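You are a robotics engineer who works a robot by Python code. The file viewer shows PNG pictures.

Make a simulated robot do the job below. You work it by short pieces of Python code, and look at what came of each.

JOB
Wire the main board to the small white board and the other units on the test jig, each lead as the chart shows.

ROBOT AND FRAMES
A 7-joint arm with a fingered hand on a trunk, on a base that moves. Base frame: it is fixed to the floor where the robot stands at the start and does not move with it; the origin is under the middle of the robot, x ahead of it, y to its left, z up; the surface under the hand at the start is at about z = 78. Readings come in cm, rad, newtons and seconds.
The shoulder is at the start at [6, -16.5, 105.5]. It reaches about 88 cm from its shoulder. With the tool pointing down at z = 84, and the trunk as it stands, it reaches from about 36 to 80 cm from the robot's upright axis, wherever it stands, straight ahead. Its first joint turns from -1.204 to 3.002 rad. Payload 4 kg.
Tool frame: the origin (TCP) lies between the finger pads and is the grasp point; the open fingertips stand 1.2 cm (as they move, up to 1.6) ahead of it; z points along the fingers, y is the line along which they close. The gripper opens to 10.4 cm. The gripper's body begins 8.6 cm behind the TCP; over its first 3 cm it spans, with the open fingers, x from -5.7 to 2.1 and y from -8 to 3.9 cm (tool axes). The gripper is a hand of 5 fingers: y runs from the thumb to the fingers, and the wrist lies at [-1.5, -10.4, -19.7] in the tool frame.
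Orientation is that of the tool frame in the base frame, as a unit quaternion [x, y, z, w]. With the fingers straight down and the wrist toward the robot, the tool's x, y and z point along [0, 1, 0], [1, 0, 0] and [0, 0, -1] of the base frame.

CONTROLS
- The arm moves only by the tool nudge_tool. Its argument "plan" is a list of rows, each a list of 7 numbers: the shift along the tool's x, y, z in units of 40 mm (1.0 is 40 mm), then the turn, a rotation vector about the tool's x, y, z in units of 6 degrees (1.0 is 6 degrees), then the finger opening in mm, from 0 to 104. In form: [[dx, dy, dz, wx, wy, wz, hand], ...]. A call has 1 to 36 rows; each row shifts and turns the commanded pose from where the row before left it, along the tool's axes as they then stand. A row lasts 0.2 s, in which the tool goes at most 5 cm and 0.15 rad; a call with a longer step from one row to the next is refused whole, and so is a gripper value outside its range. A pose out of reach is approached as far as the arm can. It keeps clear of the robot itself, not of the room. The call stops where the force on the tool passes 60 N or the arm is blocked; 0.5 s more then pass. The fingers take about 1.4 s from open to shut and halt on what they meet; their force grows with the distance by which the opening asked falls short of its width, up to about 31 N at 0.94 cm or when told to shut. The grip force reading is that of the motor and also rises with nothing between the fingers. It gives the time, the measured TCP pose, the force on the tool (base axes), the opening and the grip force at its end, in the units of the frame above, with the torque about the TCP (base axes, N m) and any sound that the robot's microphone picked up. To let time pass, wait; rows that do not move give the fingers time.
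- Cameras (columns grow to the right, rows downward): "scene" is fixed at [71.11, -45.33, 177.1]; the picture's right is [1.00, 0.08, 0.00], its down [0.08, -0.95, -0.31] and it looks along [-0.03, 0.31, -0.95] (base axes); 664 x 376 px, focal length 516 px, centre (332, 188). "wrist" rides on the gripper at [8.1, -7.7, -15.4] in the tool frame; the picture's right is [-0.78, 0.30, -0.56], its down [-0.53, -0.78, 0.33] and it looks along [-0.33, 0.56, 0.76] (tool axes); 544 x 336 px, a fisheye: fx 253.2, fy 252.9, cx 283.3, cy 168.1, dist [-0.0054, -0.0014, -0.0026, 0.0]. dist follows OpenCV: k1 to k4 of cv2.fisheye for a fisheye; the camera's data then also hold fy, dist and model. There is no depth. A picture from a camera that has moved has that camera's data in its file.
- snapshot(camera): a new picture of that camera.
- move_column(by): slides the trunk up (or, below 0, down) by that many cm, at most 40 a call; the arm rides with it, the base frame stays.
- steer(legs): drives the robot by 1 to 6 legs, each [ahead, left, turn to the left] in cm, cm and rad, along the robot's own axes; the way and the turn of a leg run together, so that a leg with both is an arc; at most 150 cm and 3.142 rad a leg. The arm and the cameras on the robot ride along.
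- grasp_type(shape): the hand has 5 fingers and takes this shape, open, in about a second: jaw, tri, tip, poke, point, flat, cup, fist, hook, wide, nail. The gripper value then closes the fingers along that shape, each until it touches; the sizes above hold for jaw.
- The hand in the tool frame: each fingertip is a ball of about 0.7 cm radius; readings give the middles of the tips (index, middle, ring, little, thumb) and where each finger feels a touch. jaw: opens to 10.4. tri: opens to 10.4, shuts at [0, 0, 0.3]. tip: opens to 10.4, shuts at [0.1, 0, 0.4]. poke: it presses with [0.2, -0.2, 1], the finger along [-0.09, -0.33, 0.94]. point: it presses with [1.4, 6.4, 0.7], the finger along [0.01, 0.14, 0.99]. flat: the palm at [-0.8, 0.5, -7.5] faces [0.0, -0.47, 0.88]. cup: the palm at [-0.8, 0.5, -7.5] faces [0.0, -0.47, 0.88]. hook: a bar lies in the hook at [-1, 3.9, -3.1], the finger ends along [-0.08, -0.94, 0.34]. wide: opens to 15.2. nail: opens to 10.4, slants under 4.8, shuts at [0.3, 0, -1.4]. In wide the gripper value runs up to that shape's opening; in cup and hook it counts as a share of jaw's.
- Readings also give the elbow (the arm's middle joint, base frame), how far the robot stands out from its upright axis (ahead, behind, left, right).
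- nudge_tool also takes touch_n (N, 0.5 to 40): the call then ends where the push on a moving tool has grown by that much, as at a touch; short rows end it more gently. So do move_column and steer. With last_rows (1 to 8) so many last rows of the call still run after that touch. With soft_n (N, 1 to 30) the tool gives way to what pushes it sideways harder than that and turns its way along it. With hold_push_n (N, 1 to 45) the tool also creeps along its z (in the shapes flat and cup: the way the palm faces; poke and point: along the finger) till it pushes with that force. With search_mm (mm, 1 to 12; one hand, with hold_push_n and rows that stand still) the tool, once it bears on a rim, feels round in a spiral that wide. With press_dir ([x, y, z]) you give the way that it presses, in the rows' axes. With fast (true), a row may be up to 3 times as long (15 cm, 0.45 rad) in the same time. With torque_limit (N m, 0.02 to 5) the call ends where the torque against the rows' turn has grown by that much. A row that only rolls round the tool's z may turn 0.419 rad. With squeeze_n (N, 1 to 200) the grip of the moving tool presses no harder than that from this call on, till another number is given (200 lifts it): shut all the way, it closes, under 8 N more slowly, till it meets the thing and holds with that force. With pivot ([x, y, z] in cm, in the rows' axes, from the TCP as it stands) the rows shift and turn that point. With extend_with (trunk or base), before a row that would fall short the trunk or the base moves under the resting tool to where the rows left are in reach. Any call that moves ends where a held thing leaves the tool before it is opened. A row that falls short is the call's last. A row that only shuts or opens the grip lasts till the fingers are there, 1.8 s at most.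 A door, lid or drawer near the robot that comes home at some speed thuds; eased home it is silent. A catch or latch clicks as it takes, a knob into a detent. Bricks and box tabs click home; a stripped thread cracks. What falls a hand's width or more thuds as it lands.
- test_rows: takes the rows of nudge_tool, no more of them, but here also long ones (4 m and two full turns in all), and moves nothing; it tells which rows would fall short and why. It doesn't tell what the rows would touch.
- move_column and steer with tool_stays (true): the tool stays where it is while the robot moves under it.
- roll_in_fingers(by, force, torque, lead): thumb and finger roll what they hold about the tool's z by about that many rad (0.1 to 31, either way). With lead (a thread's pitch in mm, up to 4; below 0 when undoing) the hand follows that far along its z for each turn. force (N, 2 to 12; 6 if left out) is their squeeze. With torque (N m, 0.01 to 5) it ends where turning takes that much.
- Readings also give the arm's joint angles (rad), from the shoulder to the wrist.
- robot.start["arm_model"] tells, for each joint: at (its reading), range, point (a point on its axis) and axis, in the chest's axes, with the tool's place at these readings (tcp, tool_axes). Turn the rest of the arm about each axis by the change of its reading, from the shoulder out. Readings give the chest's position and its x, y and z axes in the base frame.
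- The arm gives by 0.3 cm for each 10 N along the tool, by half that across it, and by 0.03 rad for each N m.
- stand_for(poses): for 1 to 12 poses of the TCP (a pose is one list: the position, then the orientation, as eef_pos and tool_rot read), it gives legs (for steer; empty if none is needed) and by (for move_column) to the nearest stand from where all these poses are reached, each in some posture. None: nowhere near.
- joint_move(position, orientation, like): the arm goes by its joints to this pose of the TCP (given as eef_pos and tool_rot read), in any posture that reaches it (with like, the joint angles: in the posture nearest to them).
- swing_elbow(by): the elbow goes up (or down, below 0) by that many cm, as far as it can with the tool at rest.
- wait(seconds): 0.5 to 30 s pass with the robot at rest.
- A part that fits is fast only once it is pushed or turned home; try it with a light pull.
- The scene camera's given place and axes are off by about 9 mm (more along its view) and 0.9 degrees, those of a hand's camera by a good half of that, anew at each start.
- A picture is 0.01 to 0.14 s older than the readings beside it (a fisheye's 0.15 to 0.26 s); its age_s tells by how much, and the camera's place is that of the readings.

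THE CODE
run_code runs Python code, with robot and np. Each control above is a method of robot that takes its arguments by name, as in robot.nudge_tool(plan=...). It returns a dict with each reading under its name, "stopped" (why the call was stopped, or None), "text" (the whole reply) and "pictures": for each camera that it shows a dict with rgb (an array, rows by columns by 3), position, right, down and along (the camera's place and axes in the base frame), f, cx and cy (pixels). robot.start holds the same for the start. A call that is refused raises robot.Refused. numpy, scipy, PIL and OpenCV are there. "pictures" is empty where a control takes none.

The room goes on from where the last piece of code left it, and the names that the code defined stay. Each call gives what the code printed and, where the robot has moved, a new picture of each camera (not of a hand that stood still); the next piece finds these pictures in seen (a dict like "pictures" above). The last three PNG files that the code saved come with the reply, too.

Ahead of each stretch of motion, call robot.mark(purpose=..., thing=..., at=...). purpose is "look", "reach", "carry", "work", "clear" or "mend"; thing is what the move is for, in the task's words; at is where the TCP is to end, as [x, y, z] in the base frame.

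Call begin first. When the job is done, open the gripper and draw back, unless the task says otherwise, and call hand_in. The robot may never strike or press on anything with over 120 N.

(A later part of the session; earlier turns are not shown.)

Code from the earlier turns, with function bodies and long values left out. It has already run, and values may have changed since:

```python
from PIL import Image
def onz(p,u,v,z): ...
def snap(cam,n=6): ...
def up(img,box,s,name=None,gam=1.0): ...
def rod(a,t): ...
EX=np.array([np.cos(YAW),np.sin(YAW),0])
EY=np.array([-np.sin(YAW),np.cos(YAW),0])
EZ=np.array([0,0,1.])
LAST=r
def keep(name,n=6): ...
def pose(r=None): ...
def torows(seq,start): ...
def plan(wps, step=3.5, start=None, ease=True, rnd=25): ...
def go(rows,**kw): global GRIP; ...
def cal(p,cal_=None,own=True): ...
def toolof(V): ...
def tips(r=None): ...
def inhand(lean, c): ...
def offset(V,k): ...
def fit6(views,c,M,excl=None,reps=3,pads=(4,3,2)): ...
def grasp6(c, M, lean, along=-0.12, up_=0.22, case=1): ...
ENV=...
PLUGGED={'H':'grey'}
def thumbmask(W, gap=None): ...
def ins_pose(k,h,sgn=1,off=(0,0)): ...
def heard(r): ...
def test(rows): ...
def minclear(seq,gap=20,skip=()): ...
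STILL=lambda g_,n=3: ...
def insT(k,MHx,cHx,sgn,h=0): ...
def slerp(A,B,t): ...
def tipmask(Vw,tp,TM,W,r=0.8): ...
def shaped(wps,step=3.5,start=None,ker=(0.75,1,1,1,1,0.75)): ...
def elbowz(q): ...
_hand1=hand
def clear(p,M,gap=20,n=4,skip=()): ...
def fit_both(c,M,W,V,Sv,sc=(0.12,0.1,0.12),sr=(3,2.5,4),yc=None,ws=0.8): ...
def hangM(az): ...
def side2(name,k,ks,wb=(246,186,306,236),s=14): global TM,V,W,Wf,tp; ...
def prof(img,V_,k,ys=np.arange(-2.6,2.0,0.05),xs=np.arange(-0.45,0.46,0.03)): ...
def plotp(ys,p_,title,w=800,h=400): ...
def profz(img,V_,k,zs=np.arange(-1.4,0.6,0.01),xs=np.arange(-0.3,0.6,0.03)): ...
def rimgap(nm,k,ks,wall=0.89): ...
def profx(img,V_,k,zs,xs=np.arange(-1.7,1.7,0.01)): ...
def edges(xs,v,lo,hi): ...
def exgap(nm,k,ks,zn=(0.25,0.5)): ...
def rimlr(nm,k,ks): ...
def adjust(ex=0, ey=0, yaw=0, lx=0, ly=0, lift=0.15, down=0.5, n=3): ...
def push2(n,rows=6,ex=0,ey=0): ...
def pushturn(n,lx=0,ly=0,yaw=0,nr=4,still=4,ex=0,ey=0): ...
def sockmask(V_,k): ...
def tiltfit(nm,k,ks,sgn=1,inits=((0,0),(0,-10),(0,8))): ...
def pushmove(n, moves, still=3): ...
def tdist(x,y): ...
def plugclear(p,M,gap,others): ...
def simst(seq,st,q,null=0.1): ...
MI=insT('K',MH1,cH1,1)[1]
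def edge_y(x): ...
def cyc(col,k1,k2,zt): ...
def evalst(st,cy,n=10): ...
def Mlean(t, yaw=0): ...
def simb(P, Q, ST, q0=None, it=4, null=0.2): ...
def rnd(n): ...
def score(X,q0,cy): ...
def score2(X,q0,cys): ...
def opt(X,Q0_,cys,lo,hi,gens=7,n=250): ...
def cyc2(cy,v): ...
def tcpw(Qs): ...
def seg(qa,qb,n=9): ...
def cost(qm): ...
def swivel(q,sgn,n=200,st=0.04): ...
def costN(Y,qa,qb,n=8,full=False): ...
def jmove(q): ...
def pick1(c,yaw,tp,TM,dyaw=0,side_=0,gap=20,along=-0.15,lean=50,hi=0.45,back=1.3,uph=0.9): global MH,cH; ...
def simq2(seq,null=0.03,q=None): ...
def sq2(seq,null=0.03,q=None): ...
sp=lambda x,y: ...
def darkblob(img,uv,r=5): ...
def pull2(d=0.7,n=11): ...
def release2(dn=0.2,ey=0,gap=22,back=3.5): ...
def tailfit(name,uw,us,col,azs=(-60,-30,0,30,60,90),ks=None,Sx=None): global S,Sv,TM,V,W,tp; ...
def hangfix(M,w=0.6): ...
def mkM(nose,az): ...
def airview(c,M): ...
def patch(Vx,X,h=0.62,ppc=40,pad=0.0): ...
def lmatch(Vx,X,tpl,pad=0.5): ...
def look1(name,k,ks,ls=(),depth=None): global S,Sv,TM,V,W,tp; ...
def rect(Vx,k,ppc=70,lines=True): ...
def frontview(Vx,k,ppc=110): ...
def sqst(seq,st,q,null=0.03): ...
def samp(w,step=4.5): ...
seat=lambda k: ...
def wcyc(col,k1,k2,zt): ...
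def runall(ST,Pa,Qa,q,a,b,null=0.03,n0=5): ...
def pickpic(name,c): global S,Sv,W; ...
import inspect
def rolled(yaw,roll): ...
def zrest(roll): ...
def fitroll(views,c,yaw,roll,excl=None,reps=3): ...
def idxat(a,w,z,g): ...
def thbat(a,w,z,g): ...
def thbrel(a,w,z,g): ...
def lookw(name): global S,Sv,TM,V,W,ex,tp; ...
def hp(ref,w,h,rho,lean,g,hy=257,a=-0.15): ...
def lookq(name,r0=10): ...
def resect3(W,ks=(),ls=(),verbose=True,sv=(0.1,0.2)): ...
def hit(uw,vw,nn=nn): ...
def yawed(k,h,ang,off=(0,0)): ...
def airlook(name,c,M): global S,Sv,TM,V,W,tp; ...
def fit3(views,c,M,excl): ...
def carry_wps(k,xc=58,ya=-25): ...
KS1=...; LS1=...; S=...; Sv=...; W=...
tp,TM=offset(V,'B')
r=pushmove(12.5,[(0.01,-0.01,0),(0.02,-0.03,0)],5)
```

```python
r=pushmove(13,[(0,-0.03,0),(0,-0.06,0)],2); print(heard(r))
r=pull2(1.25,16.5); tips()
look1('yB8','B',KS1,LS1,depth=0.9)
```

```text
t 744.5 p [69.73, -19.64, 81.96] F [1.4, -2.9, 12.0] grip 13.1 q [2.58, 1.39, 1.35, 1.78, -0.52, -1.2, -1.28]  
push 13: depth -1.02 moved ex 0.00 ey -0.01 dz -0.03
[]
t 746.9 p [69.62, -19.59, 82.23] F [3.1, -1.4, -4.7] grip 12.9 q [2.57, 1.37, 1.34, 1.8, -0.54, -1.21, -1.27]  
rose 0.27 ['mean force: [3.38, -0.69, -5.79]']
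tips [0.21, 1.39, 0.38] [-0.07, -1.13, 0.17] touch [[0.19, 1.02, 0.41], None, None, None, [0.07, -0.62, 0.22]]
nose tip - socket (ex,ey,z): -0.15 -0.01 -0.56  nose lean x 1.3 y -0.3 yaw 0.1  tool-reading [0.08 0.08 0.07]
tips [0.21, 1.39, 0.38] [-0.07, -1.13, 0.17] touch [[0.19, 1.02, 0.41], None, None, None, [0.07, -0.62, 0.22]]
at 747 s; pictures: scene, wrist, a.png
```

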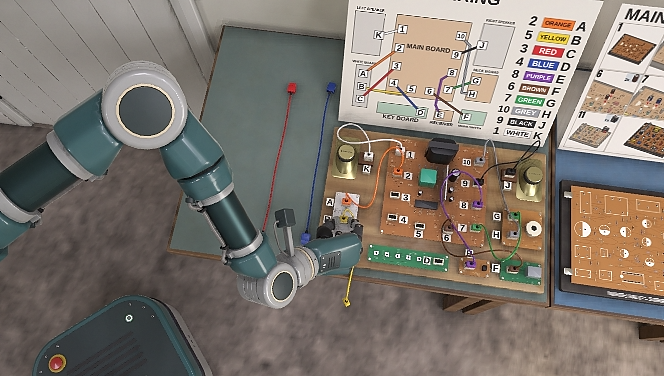

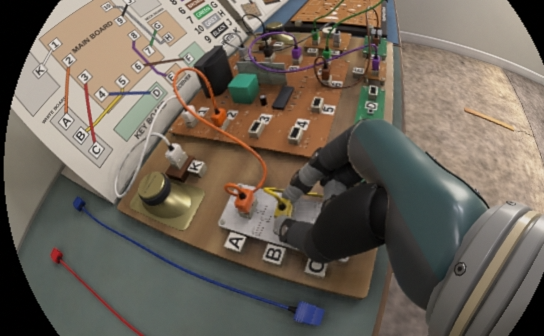

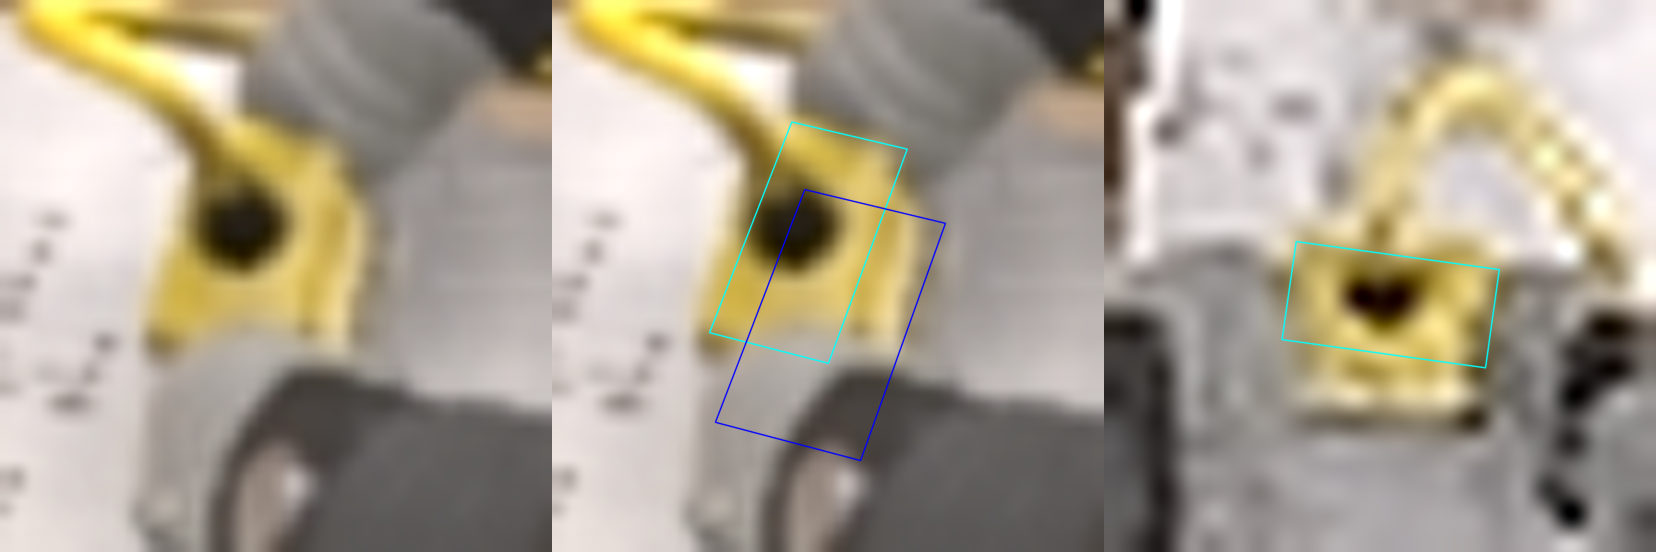

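```python
PLUGGED['B']='yellow'
p0,M0=pose(); a=p0-EZ*0.55+EX*0.12-EY*0.04
rows0=torows([((p0+a)/2,M0,0),(a,M0,0),(a,M0,0),(a+EZ*0.2,M0,22)],(p0,M0)); st=(a+EZ*0.2,M0,22)
X=onz(Sv,348.5,304,64); print(X); xt=X[0]
wps=[(st[0]-M0[:,2]*3,M0,22),((70.8,-28,87),MI,22),((xt,-37,83),MI,22),((xt,-37,70),MI,24)]
rows1,seq=shaped(wps,step=3.6,start=st); print(len(rows1),minclear(seq[2:],22,skip=('PB','bB','SB'))); _=sq2(seq)
if test(rows0+rows1):
    robot.mark(purpose='clear',thing='yellow plug in B',at=[70,-22,85])
    r=go(rows0)
    robot.mark(purpose='reach',thing='hanging plug of the yellow lead',at=[float(xt),-37,70])
    r=go(shaped(wps,step=3.6)[0])
```

```text
[ 72.33 -32.67  64.  ]
15 (1.46, 'SC', 'nail', 0)
n 15 min 0.42 at 0 [ 2.55  1.38  1.36  1.8  -0.54 -1.21 -1.27] end 0.56 [ 2.41  1.94  1.4   1.42 -0.43 -1.36 -1.28] err 0.00 min|q6| 1.21 elbow z 104
t 748.3 p [69.84, -19.57, 82.27] F [0.0, 0.1, 0.4] grip 0.1 q [2.57, 1.38, 1.34, 1.79, -0.54, -1.21, -1.27]  
t 752.0 p [72.32, -36.97, 70.06] F [0.7, 0.3, -0.2] grip 0.0 q [2.52, 1.96, 1.25, 1.42, -0.39, -1.38, -1.24]
at 752 s; pictures: scene, wrist
```

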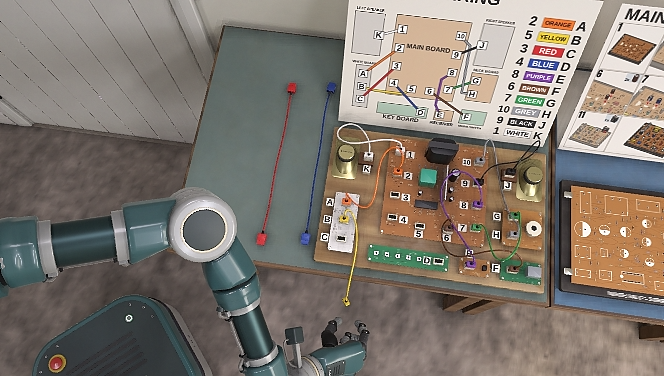

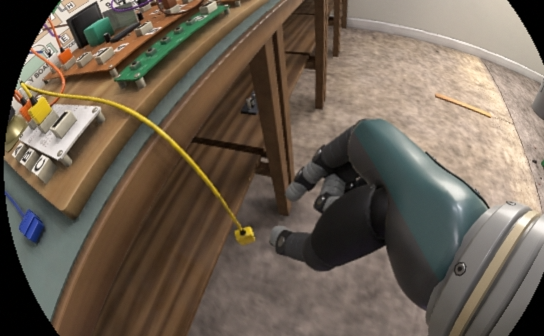

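```python
c,M=tailfit('yT0',(245,235),(346.3,301),None,azs=(-75,-50,-30,0,30))
Image.fromarray(np.hstack([up(S['rgb'],(325,190,375,240),12,None,0.9),up(W['rgb'],(10,70,90,150),7.5,None,0.9)])).save('b.png')
```

```text
[ 71.85 -32.07  63.56] [-0.4  0.1  0.1  0.2]
-75 11.29 [ 71.73 -32.13  63.99] nose [-0.01 -0.03 -1.  ] w az -58.1 w z 0.02
-50 11.3 [ 71.74 -32.12  64.  ] nose [ 0.01 -0.01 -1.  ] w az -57.9 w z 0.01
-30 11.28 [ 71.75 -32.11  63.96] nose [ 0.01 -0.01 -1.  ] w az -57.6 w z 0.01
0 15.14 [ 71.99 -32.13  63.74] nose [ 0.3  -0.18 -0.94] w az 31.6 w z 0.17
30 15.0 [ 72.19 -31.94  63.17] nose [ 0.3  -0.19 -0.94] w az 31.4 w z 0.17
at 752 s; pictures: a.png, b.png
```

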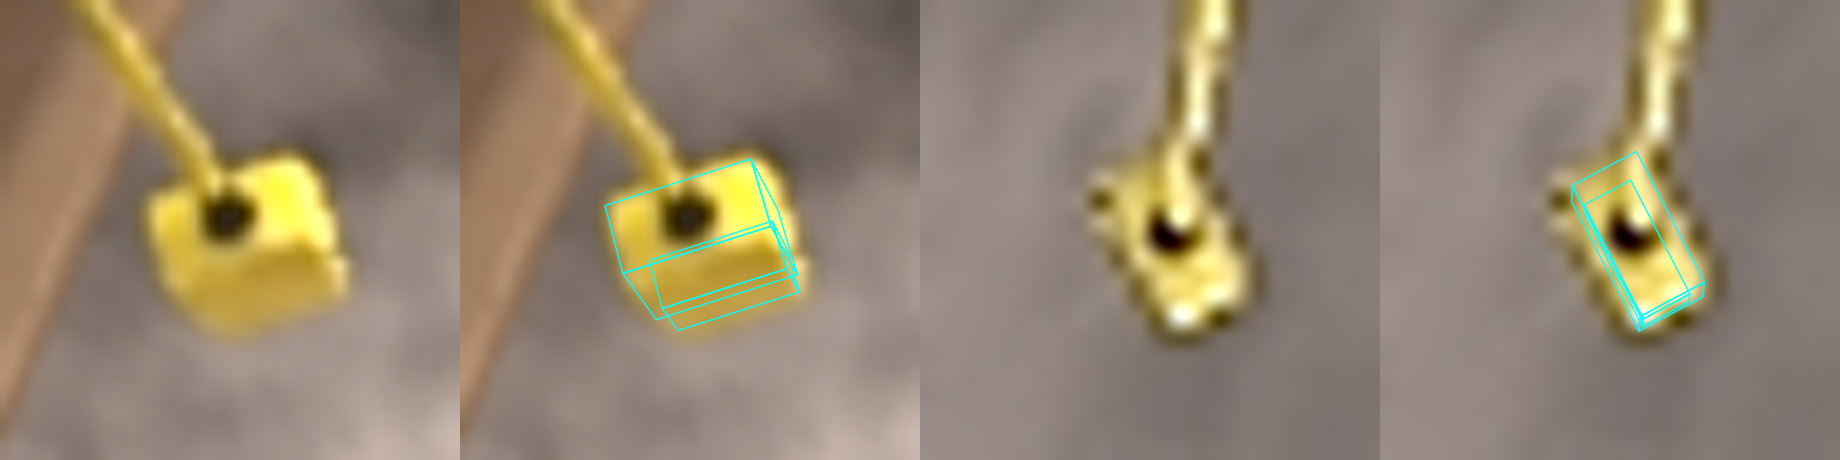

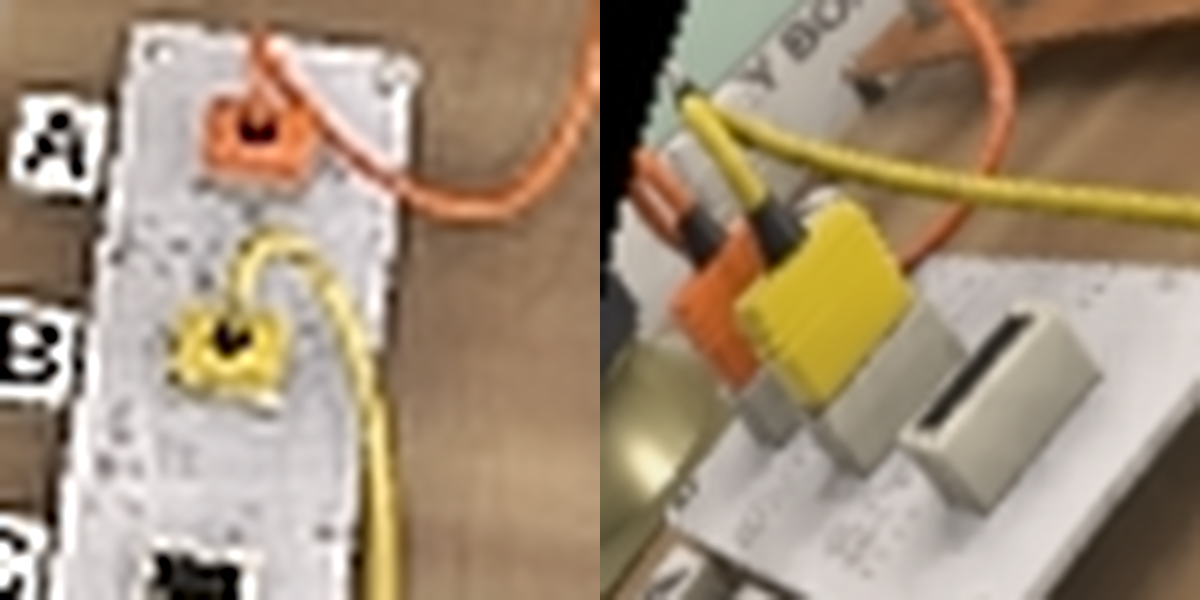

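```python
for lean in(50,46,42):
    for az in(-35,-42,-50,-58):
        pg,Mt=grasp6(c,hangM(az),lean,-0.22,0,1); print(lean,az,clear(pg,Mt,26,2))
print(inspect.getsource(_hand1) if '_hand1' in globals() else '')
Image.fromarray(up(W['rgb'],(0,0,300,336),4,None,0.7)).save('a.png')
```

```text
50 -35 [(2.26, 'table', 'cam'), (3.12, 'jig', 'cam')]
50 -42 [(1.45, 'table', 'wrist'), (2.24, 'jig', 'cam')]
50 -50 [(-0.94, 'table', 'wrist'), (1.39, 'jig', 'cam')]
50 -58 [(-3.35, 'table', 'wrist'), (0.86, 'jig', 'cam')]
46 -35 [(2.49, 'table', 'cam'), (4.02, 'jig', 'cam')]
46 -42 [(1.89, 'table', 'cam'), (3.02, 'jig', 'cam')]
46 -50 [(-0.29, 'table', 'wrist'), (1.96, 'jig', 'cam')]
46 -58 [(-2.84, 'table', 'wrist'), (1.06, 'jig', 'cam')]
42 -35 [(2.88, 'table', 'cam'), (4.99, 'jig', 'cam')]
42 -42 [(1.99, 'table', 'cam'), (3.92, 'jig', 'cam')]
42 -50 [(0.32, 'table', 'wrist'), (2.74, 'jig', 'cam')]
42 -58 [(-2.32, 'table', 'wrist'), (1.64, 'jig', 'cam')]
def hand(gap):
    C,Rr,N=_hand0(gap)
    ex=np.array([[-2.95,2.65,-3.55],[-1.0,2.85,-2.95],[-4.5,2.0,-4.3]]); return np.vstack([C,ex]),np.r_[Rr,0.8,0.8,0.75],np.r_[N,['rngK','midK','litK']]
at 752 s; pictures: a.png
```

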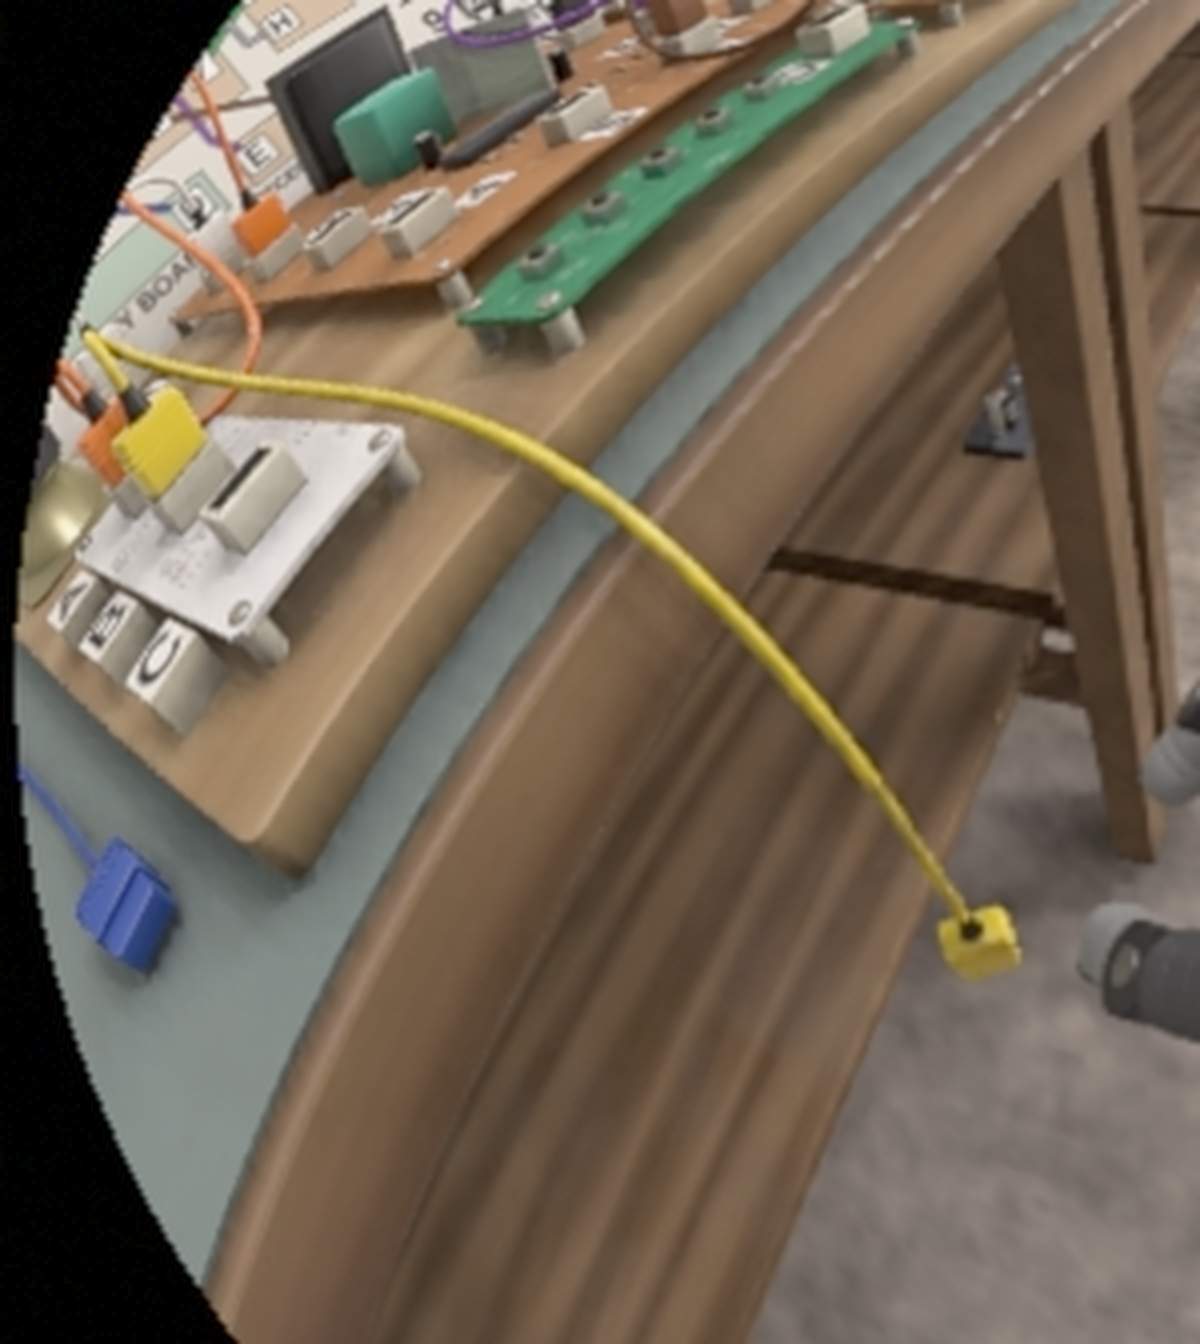

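```python
print({k:v for k,v in ENV.items() if k in('key','keys','btn','keyb','SD','S5','main') or 'key' in k or 'b'==k[0]})
for lean in(45,48,50):
    cx,Mx=inhand(lean,[-0.1,-0.1,0.5]); print(lean,clear(*insT('5',Mx,cx,1,-0.9),10,4,('S5',)))
c=np.array([71.8,-32.1,63.8]); M=hangM(-58)
for lean,az,ro in((48,-44,0),(48,-46,5),(48,-48,8)):
    Mg=hangM(az)@rod(np.array([0,0,1.]),np.radians(ro)); pg,Mt=grasp6(c,Mg,lean,-0.22,0,1); pp=pg-Mt[:,2]*2.5
    rows,seq=plan([(pp,Mt,26),(pg,Mt,26)],start=(tp,TM,24),step=2.5); print(lean,az,ro,clear(pg,Mt,26,2),minclear(seq,26),pg+Mt@np.array([-1.5,-10.4,-19.7])); _=sq2(seq); print(elbowz(_[-1][0]))
```

```text
{'main': ((87.0, -11.5), (9.7, 9.9), 80.35), 'keyb': ((82.3, -24.9), (7.5, 1.8), 80.35), 'S5': ((np.float64(84.26936626199168), np.float64(-18.82818705604337)), (0.92, 0.51), 81.1), 'SD': ((np.float64(87.91479134629948), np.float64(-25.27183365218464)), (0.92, 0.51), 81.1)}
45 [(0.52, 'SD', 'litK'), (0.79, 'keyb', 'litK'), (1.35, 'main', 'idx'), (1.64, 'P6', 'idx')]
48 [(0.75, 'SD', 'litK'), (1.13, 'keyb', 'litK'), (1.37, 'main', 'idx'), (1.63, 'P6', 'idx')]
50 [(0.93, 'SD', 'litK'), (1.35, 'keyb', 'litK'), (1.38, 'main', 'idx'), (1.63, 'P6', 'idx')]
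48 -44 0 [(1.21, 'table', 'wrist'), (2.23, 'jig', 'cam')] (1.21, 'table', 'wrist', 11) [ 54.21 -35.39  77.93]
n 12 min 0.34 at 9 [ 2.63  1.75  1.59  1.6   0.22 -0.9  -1.48] end 0.35 [ 2.62  1.77  1.63  1.52  0.27 -0.85 -1.54] err 0.00 min|q6| 0.85 elbow z 103
[ 47.74 -22.38 106.55]
48 -46 5 [(-0.21, 'table', 'wrist'), (1.48, 'jig', 'cam')] (-0.21, 'table', 'wrist', 12) [ 53.28 -33.92  76.98]
n 13 min 0.32 at 10 [ 2.65  1.75  1.62  1.59  0.38 -0.92 -1.65] end 0.33 [ 2.64  1.78  1.67  1.51  0.43 -0.89 -1.71] err 0.00 min|q6| 0.89 elbow z 103
[ 47.62 -22.28 106.35]
48 -48 8 [(-1.33, 'table', 'wrist'), (1.28, 'jig', 'cam')] (-1.33, 'table', 'wrist', 12) [ 52.77 -32.77  76.35]
n 13 min 0.30 at 10 [ 2.67  1.75  1.64  1.59  0.49 -0.94 -1.75] end 0.31 [ 2.66  1.78  1.68  1.5   0.54 -0.91 -1.82] err 0.00 min|q6| 0.91 elbow z 103
[ 47.51 -22.18 106.19]
at 752 s; pictures: none, as the robot has not moved
```

```python
Mg=hangM(-46)@rod(np.array([0,0,1.]),np.radians(-5)); pg,Mt=grasp6(c,Mg,48,-0.22,0,1); pp=pg-Mt[:,2]*2.3
rows,seq=plan([(pp,Mt,27)],start=(tp,TM,24),step=2.6); print(clear(pg,Mt,26,2),minclear(seq,26),pg+Mt@np.array([-1.5,-10.4,-19.7])); _=sq2(seq+[(pg,Mt,26)]); print(elbowz(_[-1][0]))
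if test(rows):
    r=go(rows)
    W=keep('yT1',8); S=snap('scene',10); Sv=cal(S); V=cal(W,own=False); tp,TM=toolof(V); print(LAST['elbow'])
    ex=[thumbmask(W)|tipmask(V,tp,TM,W),tipmask(Sv,tp,TM,W)]
    c3,e=fit3([V,Sv],c,M,ex); print(c3,e); airview(c3,M)
```

```text
[(1.49, 'table', 'wrist'), (2.98, 'jig', 'cam')] (3.02, 'table', 'wrist', 10) [ 54.99 -35.69  78.78]
n 12 min 0.37 at 11 [ 2.6   1.76  1.62  1.53  0.18 -0.79 -1.4 ] end 0.37 [ 2.6   1.76  1.62  1.53  0.18 -0.79 -1.4 ] err 0.00 min|q6| 0.79 elbow z 103
[ 47.78 -22.24 107.03]
t 754.9 p [70.56, -33.69, 65.89] F [-0.3, -0.1, -1.3] grip 0.0 q [2.66, 1.73, 1.51, 1.61, 0.14, -0.83, -1.32]  
[46.68, -21.22, 107.89]
[ 71.71 -32.18  63.74] 14.485244693549594
tips [array([-1.68,  2.57,  1.14]), array([-2.05, -1.46,  2.03])]
at 755 s; pictures: scene, wrist, a.png
```

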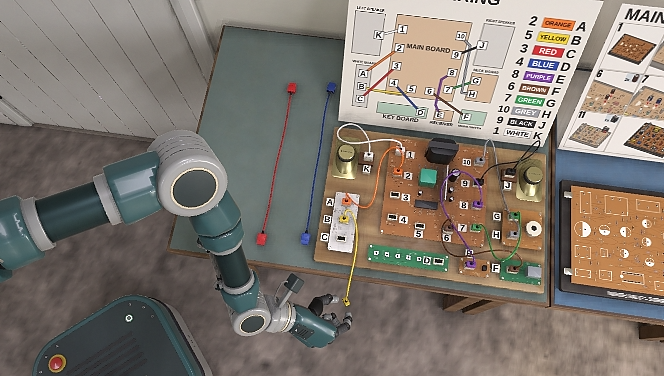

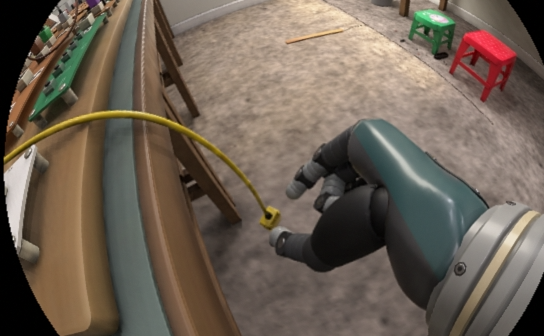

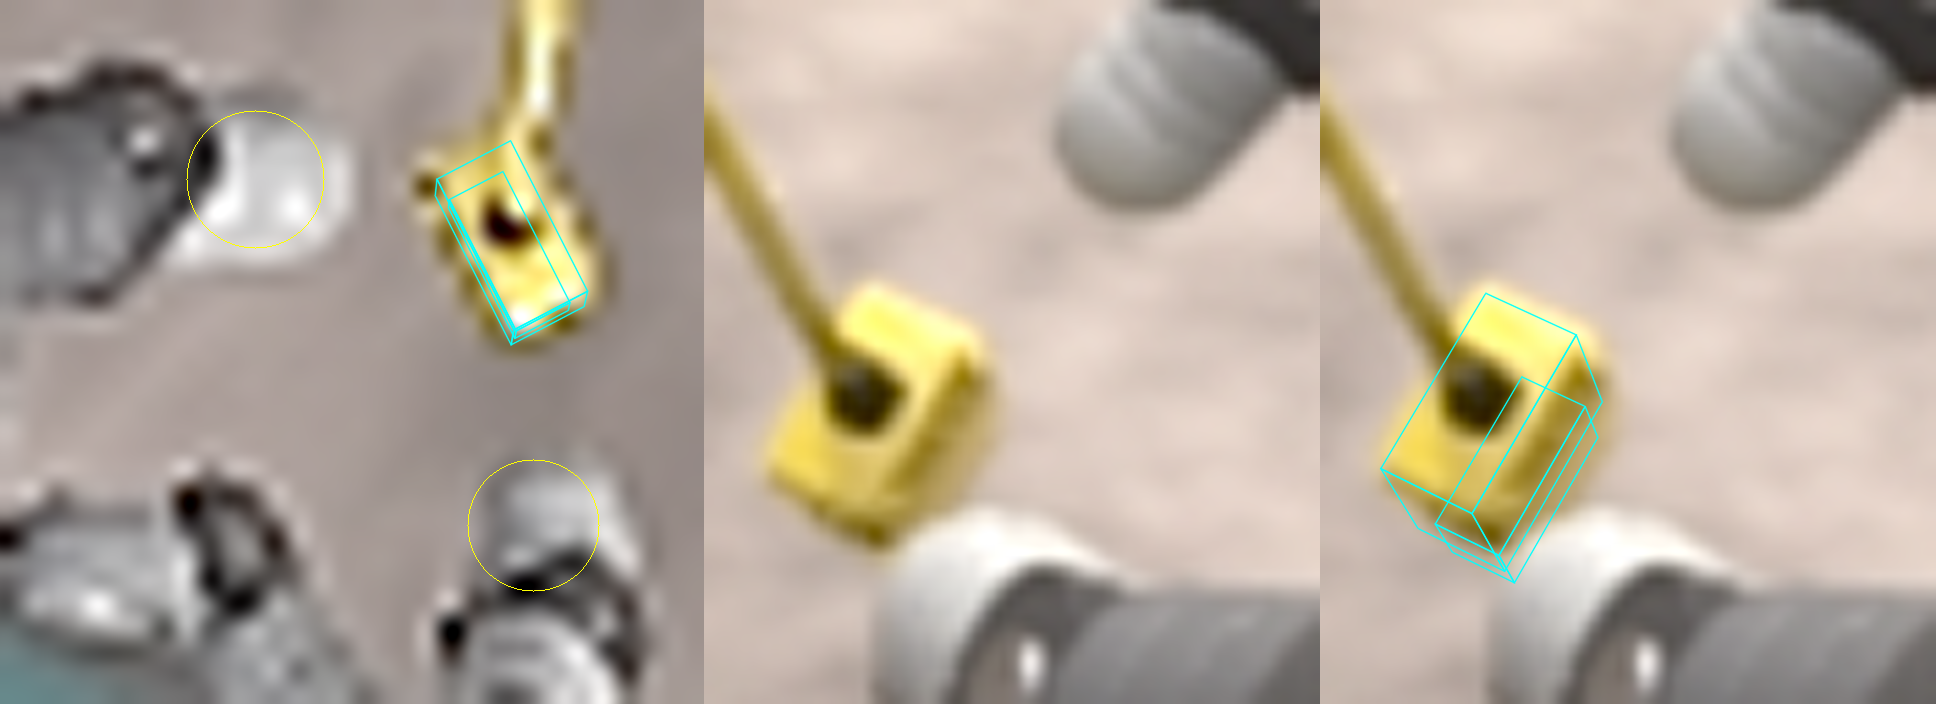

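```python
c=np.array([71.66,-32.17,63.95]); pg,Mt=grasp6(c,Mg,48,-0.22,0,1)
rows,seq=plan([(pg,Mt,27)],start=(tp,TM,27),step=1.2); r=go(rows,touch_n=3)
W=keep('yT2',8); S=snap('scene',10); Sv=cal(S); V=cal(W,own=False); tp,TM=toolof(V)
ex=[thumbmask(W)|tipmask(V,tp,TM,W),tipmask(Sv,tp,TM,W)]
c3,e=fit3([V,Sv],c,M,ex); print(c3,e); c6,M6,e=fit6([V,Sv],c3,M,excl=ex,reps=2,pads=(2,2)); print(c6,M6.T,e); airview(c3,M)
```

```text
t 756.2 p [71.71, -32.37, 64.5] F [-0.4, -0.1, -0.4] grip 0.1 q [2.68, 1.75, 1.51, 1.54, 0.17, -0.78, -1.36]  
[ 71.75 -31.97  63.86] 14.25356606978134
[ 71.71 -32.    64.08] [[ 0.08 -0.07 -0.99]
 [ 0.46 -0.88  0.1 ]
 [-0.88 -0.46 -0.04]] 11.654480707245991
tips [array([-0.17,  2.22, -0.4 ]), array([-0.54, -1.81,  0.49])]
at 756 s; pictures: scene, wrist, a.png
```

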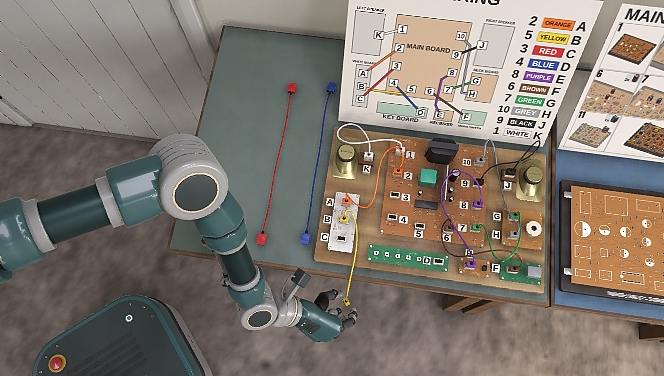

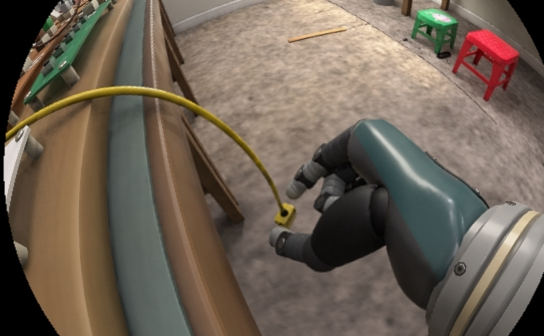

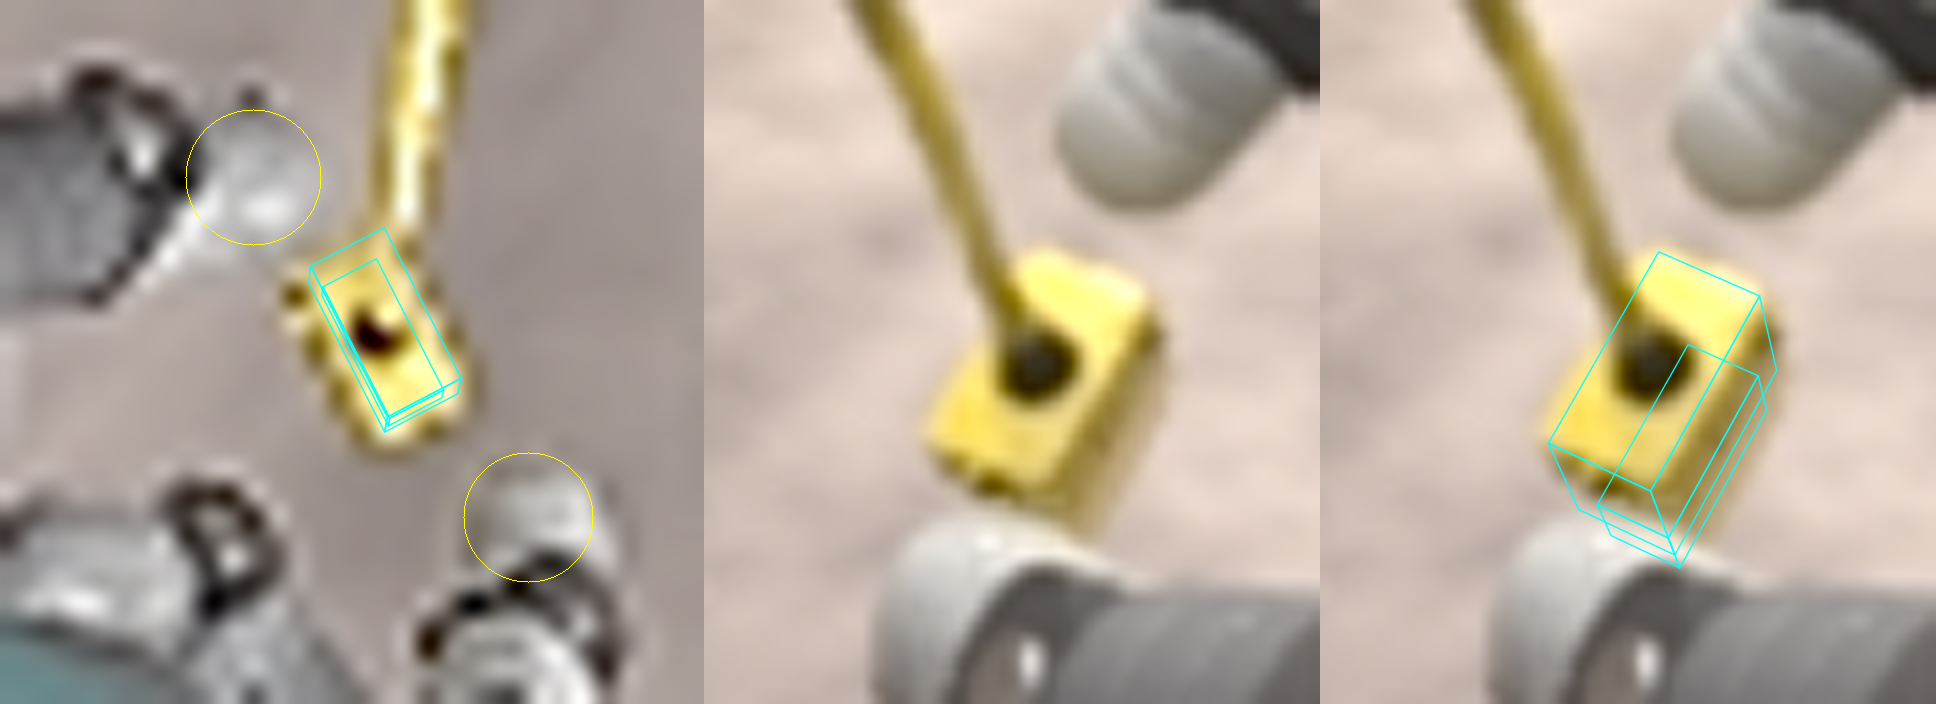

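```python
c=np.array([71.72,-32.0,64.0]); M=slerp(M,M6,0.6); pg,Mt=grasp6(c,Mg,48,-0.22,0,1)
r=go(torows([(pg,Mt,23)],(tp,TM))+[[0]*7]+STILL(0,1),squeeze_n=12.5); tips(); print(LAST['finger_gap'])
cH=Mt.T@(c-pg); MH=Mt.T@slerp(M,Mg,0.5)
W=keep('yT3',8); S=snap('scene',10); Sv=cal(S); V=cal(W,own=False); ft=np.array(LAST['fingertips'])
c1,M1=fit_both(cH,MH,W,V,Sv,sc=(0.2,0.1,0.2),sr=(8,5,4),yc=(ft[0,1]+ft[4,1])/2+0.015); print(cH,c1,M1, M1.T@((ft[0]+ft[4])/2-c1))
```

```text
t 757.5 p [71.49, -32.15, 64.48] F [0.9, -0.2, -0.2] grip 12.4 q [2.68, 1.76, 1.52, 1.54, 0.18, -0.79, -1.36]  
tips [0.05, 1.27, 0.38] [-0.05, -1.41, 0.22] touch [[0.09, 0.84, 0.46], None, None, None, [0.01, -0.84, 0.09]]
1.45
both dx [ 0.06 -0.02 -0.33  4.51 -0.03  6.5   0.01  0.02  0.01] e [np.float64(9.4), np.float64(22.1)]
[-0.12 -0.03  0.56] [-0.05 -0.05  0.24] [[-0.67 -0.03 -0.74]
 [ 0.19  0.96 -0.2 ]
 [ 0.72 -0.27 -0.64]] [ 0.   -0.04 -0.07]
at 757 s; pictures: scene, wrist, a.png
```

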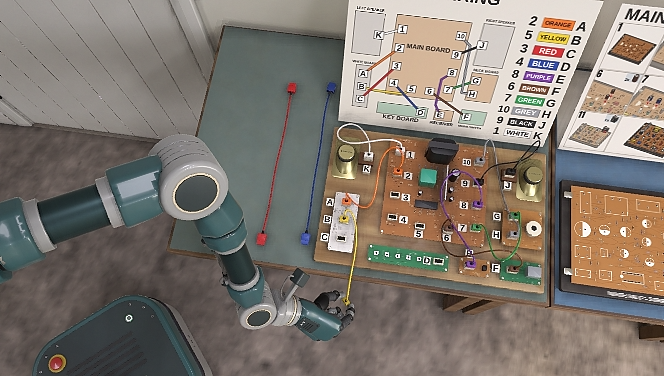

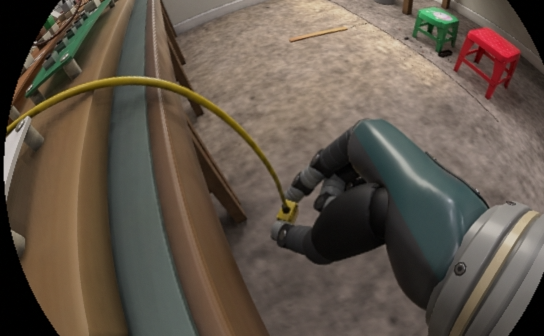

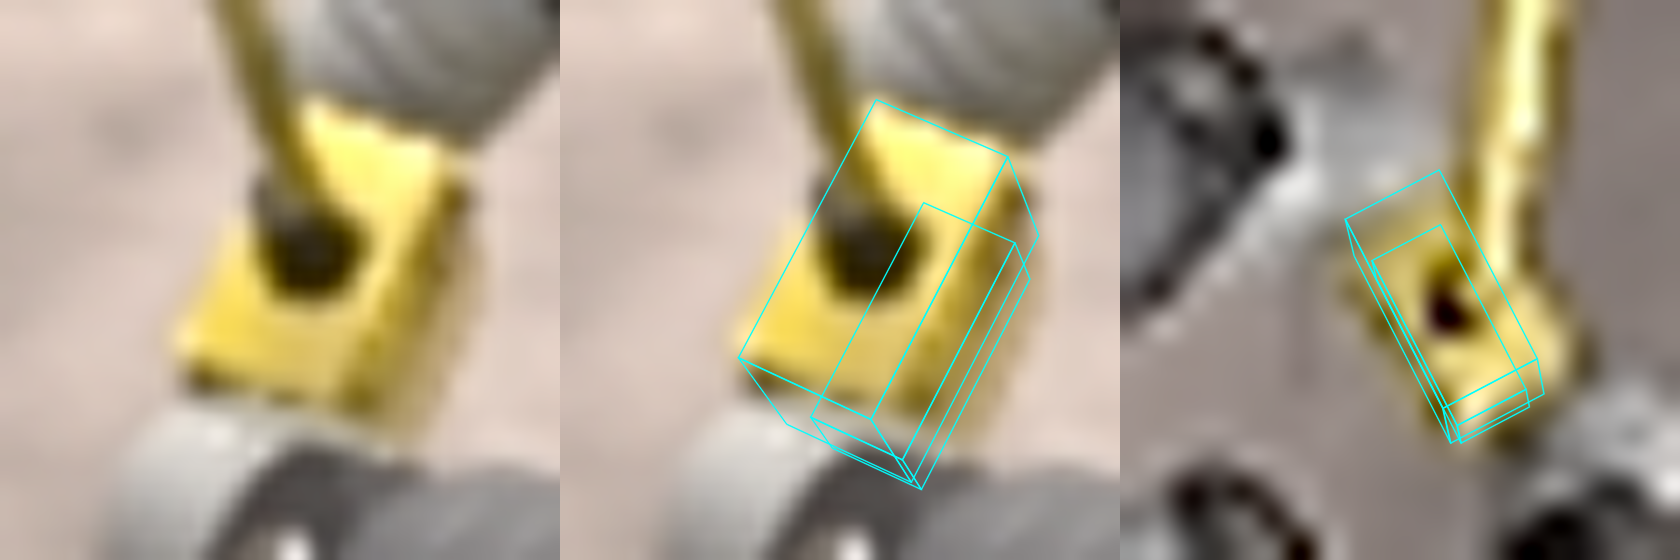

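```python
cH=np.array([-0.08,-0.05,0.42]); MH=slerp(M1,inhand(47,[0,0,0])[1],0.3); p0,M0=pose(); ph,Mh=ins_pose('5',1.1,1)
wps=[(p0+[0.8,-2.2,4],slerp(M0,Mh,0.35),0),((76,-36,82),slerp(M0,Mh,0.9),0),((81.5,-29,88.5),Mh,0),(ph+[0,-2.5,2.8],Mh,0),(ph,Mh,0)]
rows,seq=shaped(wps,step=3.2); print(len(rows),minclear(seq,10),clear(*ins_pose('5',-0.9,1),10,4,('S5',))); _=sq2(seq)
if test(rows):
    robot.mark(purpose='carry',thing='yellow lead to socket 5',at=[float(v) for v in ph])
    r=go(rows); tips()
    KS1=['3','4']; LS1=['1','2','3','4','K','7','G','H','F','8','9']
    W=keep('y5a',10); S=snap('scene',10); Sv=cal(S); V=resect3(W,KS1,LS1)
    ft=np.array(LAST['fingertips']); c1,M1=fit_both(cH,MH,W,V,Sv,sc=(0.15,0.1,0.15),sr=(6,5,5),yc=(ft[0,1]+ft[4,1])/2+0.015); print(c1,M1,M1.T@((ft[0]+ft[4])/2-c1))
```

```text
20 (1.68, 'table', 'wrist', 0) [(-0.02, 'SD', 'litK'), (0.72, 'keyb', 'litK'), (0.91, 'P6', 'idx'), (0.99, 'b6', 'idx')]
n 20 min 0.30 at 0 [ 2.67  1.75  1.54  1.54  0.17 -0.8  -1.37] end 0.80 [ 2.17  1.73  1.38  0.98 -0.79 -1.14 -0.61] err 0.00 min|q6| 0.80 elbow z 107
t 762.7 p [84.26, -18.93, 84.09] F [-0.5, 0.5, 0.2] grip 12.3 q [2.27, 1.73, 1.24, 0.99, -0.76, -1.16, -0.59]  
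tips [0.13, 1.22, 0.4] [0.13, -1.31, 0.37] touch [[0.14, 0.88, 0.34], None, None, None, [0.15, -0.74, 0.21]]
resect3  3(-0.95) 4(-0.82) L1(0.98) L2(0.99) L3(0.89) L4(0.83) LK(0.88) L7(0.55) LG(0.92) LH(0.90) LF(0.68) L8(0.97) L9(0.95) res [0.1 0.3 0.1 0.1 0.  0.1 0.  0.1 0.1 0.1]
both dx [ 0.07  0.05 -0.22 -8.54 -0.21 -0.29  0.02  0.03  0.  ] e [np.float64(9.5), np.float64(20.1)]
[-0.01 -0.    0.2 ] [[-0.67  0.09 -0.73]
 [ 0.12  0.99  0.  ]
 [ 0.73 -0.09 -0.68]] [ 0.03 -0.05 -0.23]
at 763 s; pictures: scene, wrist, a.png
```

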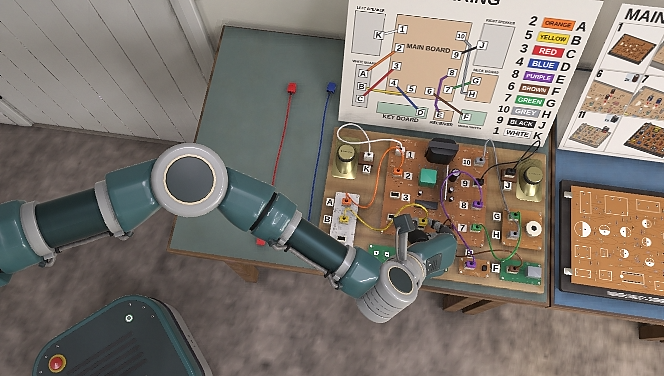

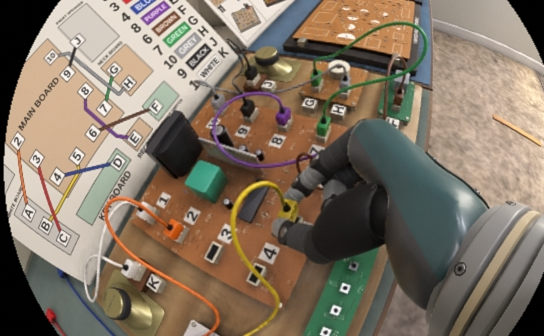

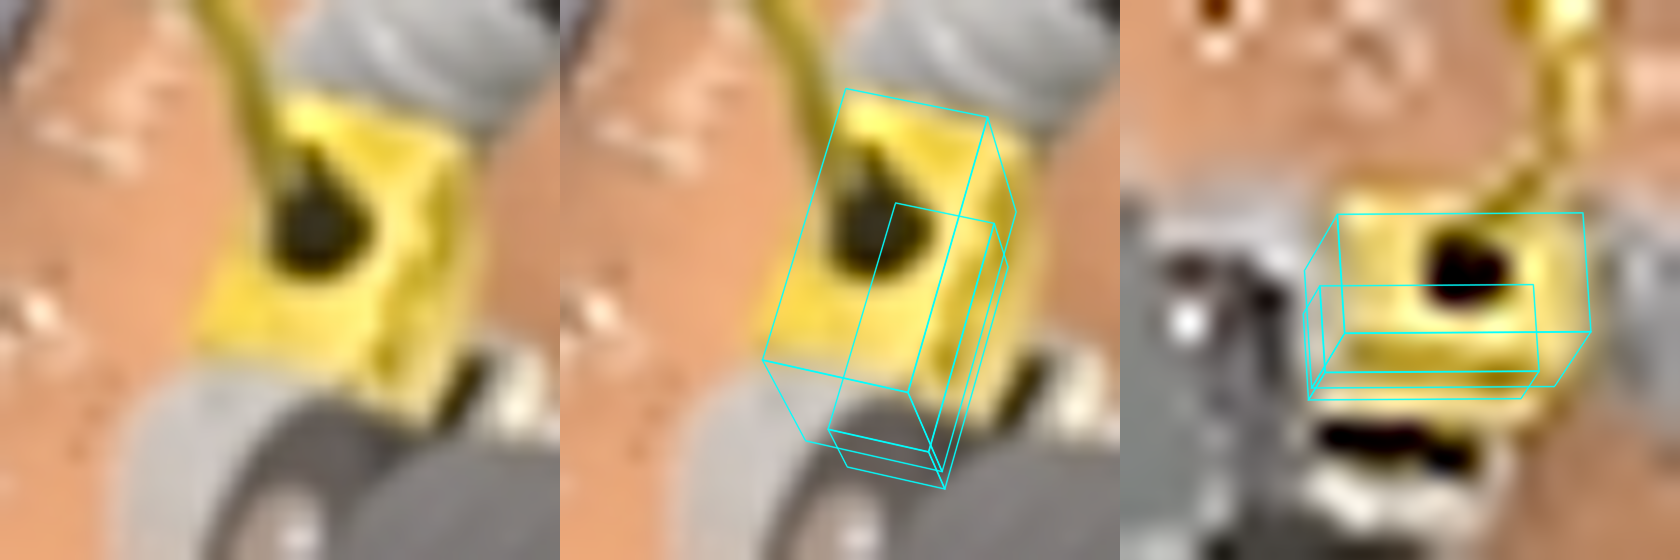

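```python
res=[]
for dz,rx in((0.1,3),(0.2,5),(0.0,0)):
    c2,M2=fit_both(c1+[0,0,dz],M1@rod(np.array([1.,0,0]),np.radians(rx)),W,V,Sv,sc=(0.1,0.1,0.1),sr=(3,4,3),yc=(ft[0,1]+ft[4,1])/2+0.015,ws=1.3); cH,MH=c2,M2; print(c2,M2[1],M2.T@((ft[0]+ft[4])/2-c2)); tp,TM=offset(V,'5'); res.append((c2,M2))
cH,MH=res[0]
print(clear(*ins_pose('5',-0.9,1),10,4,('S5',)))
c2,M2=fit_both(cH,MH,W,V,Sv,sc=(0.01,0.01,0.01),sr=(.1,.1,.1))
```

```text
both dx [-0.06  0.   -0.1  -1.89 -3.63 -1.18  0.04  0.05  0.01] e [np.float64(10.2), np.float64(18.9)]
[-0.07  0.    0.2 ] [ 0.1   0.99 -0.02] [-0.03 -0.05 -0.27]
nose tip - socket (ex,ey,z): 0.03 -0.10 1.33  nose lean x -1.0 y -4.0 yaw 7.4  tool-reading [ 0.1   0.01 -0.06]
both dx [-0.05  0.02 -0.14 -1.97 -1.54 -1.24  0.04  0.04  0.  ] e [np.float64(9.9), np.float64(19.6)]
[-0.07  0.02  0.26] [ 0.1   0.99 -0.05] [-0.05 -0.07 -0.23]
nose tip - socket (ex,ey,z): 0.03 -0.01 1.29  nose lean x -1.4 y -1.8 yaw 5.5  tool-reading [ 0.1   0.01 -0.06]
both dx [-0.01 -0.01 -0.03 -1.93 -2.01 -0.9   0.05  0.05  0.  ] e [np.float64(9.8), np.float64(18.9)]
[-0.03 -0.02  0.17] [0.11 0.99 0.03] [ 0.04 -0.02 -0.27]
nose tip - socket (ex,ey,z): 0.03 -0.06 1.38  nose lean x -0.8 y -2.3 yaw 10.4  tool-reading [ 0.1   0.01 -0.06]
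[(0.2, 'keyb', 'litK'), (0.23, 'SD', 'litK'), (0.94, 'main', 'idx'), (1.22, 'P6', 'idx')]
both dx [-0.    0.   -0.   -0.   -0.    0.    0.03  0.03  0.01] e [np.float64(10.8), np.float64(18.7)]
at 763 s; pictures: a.png
```

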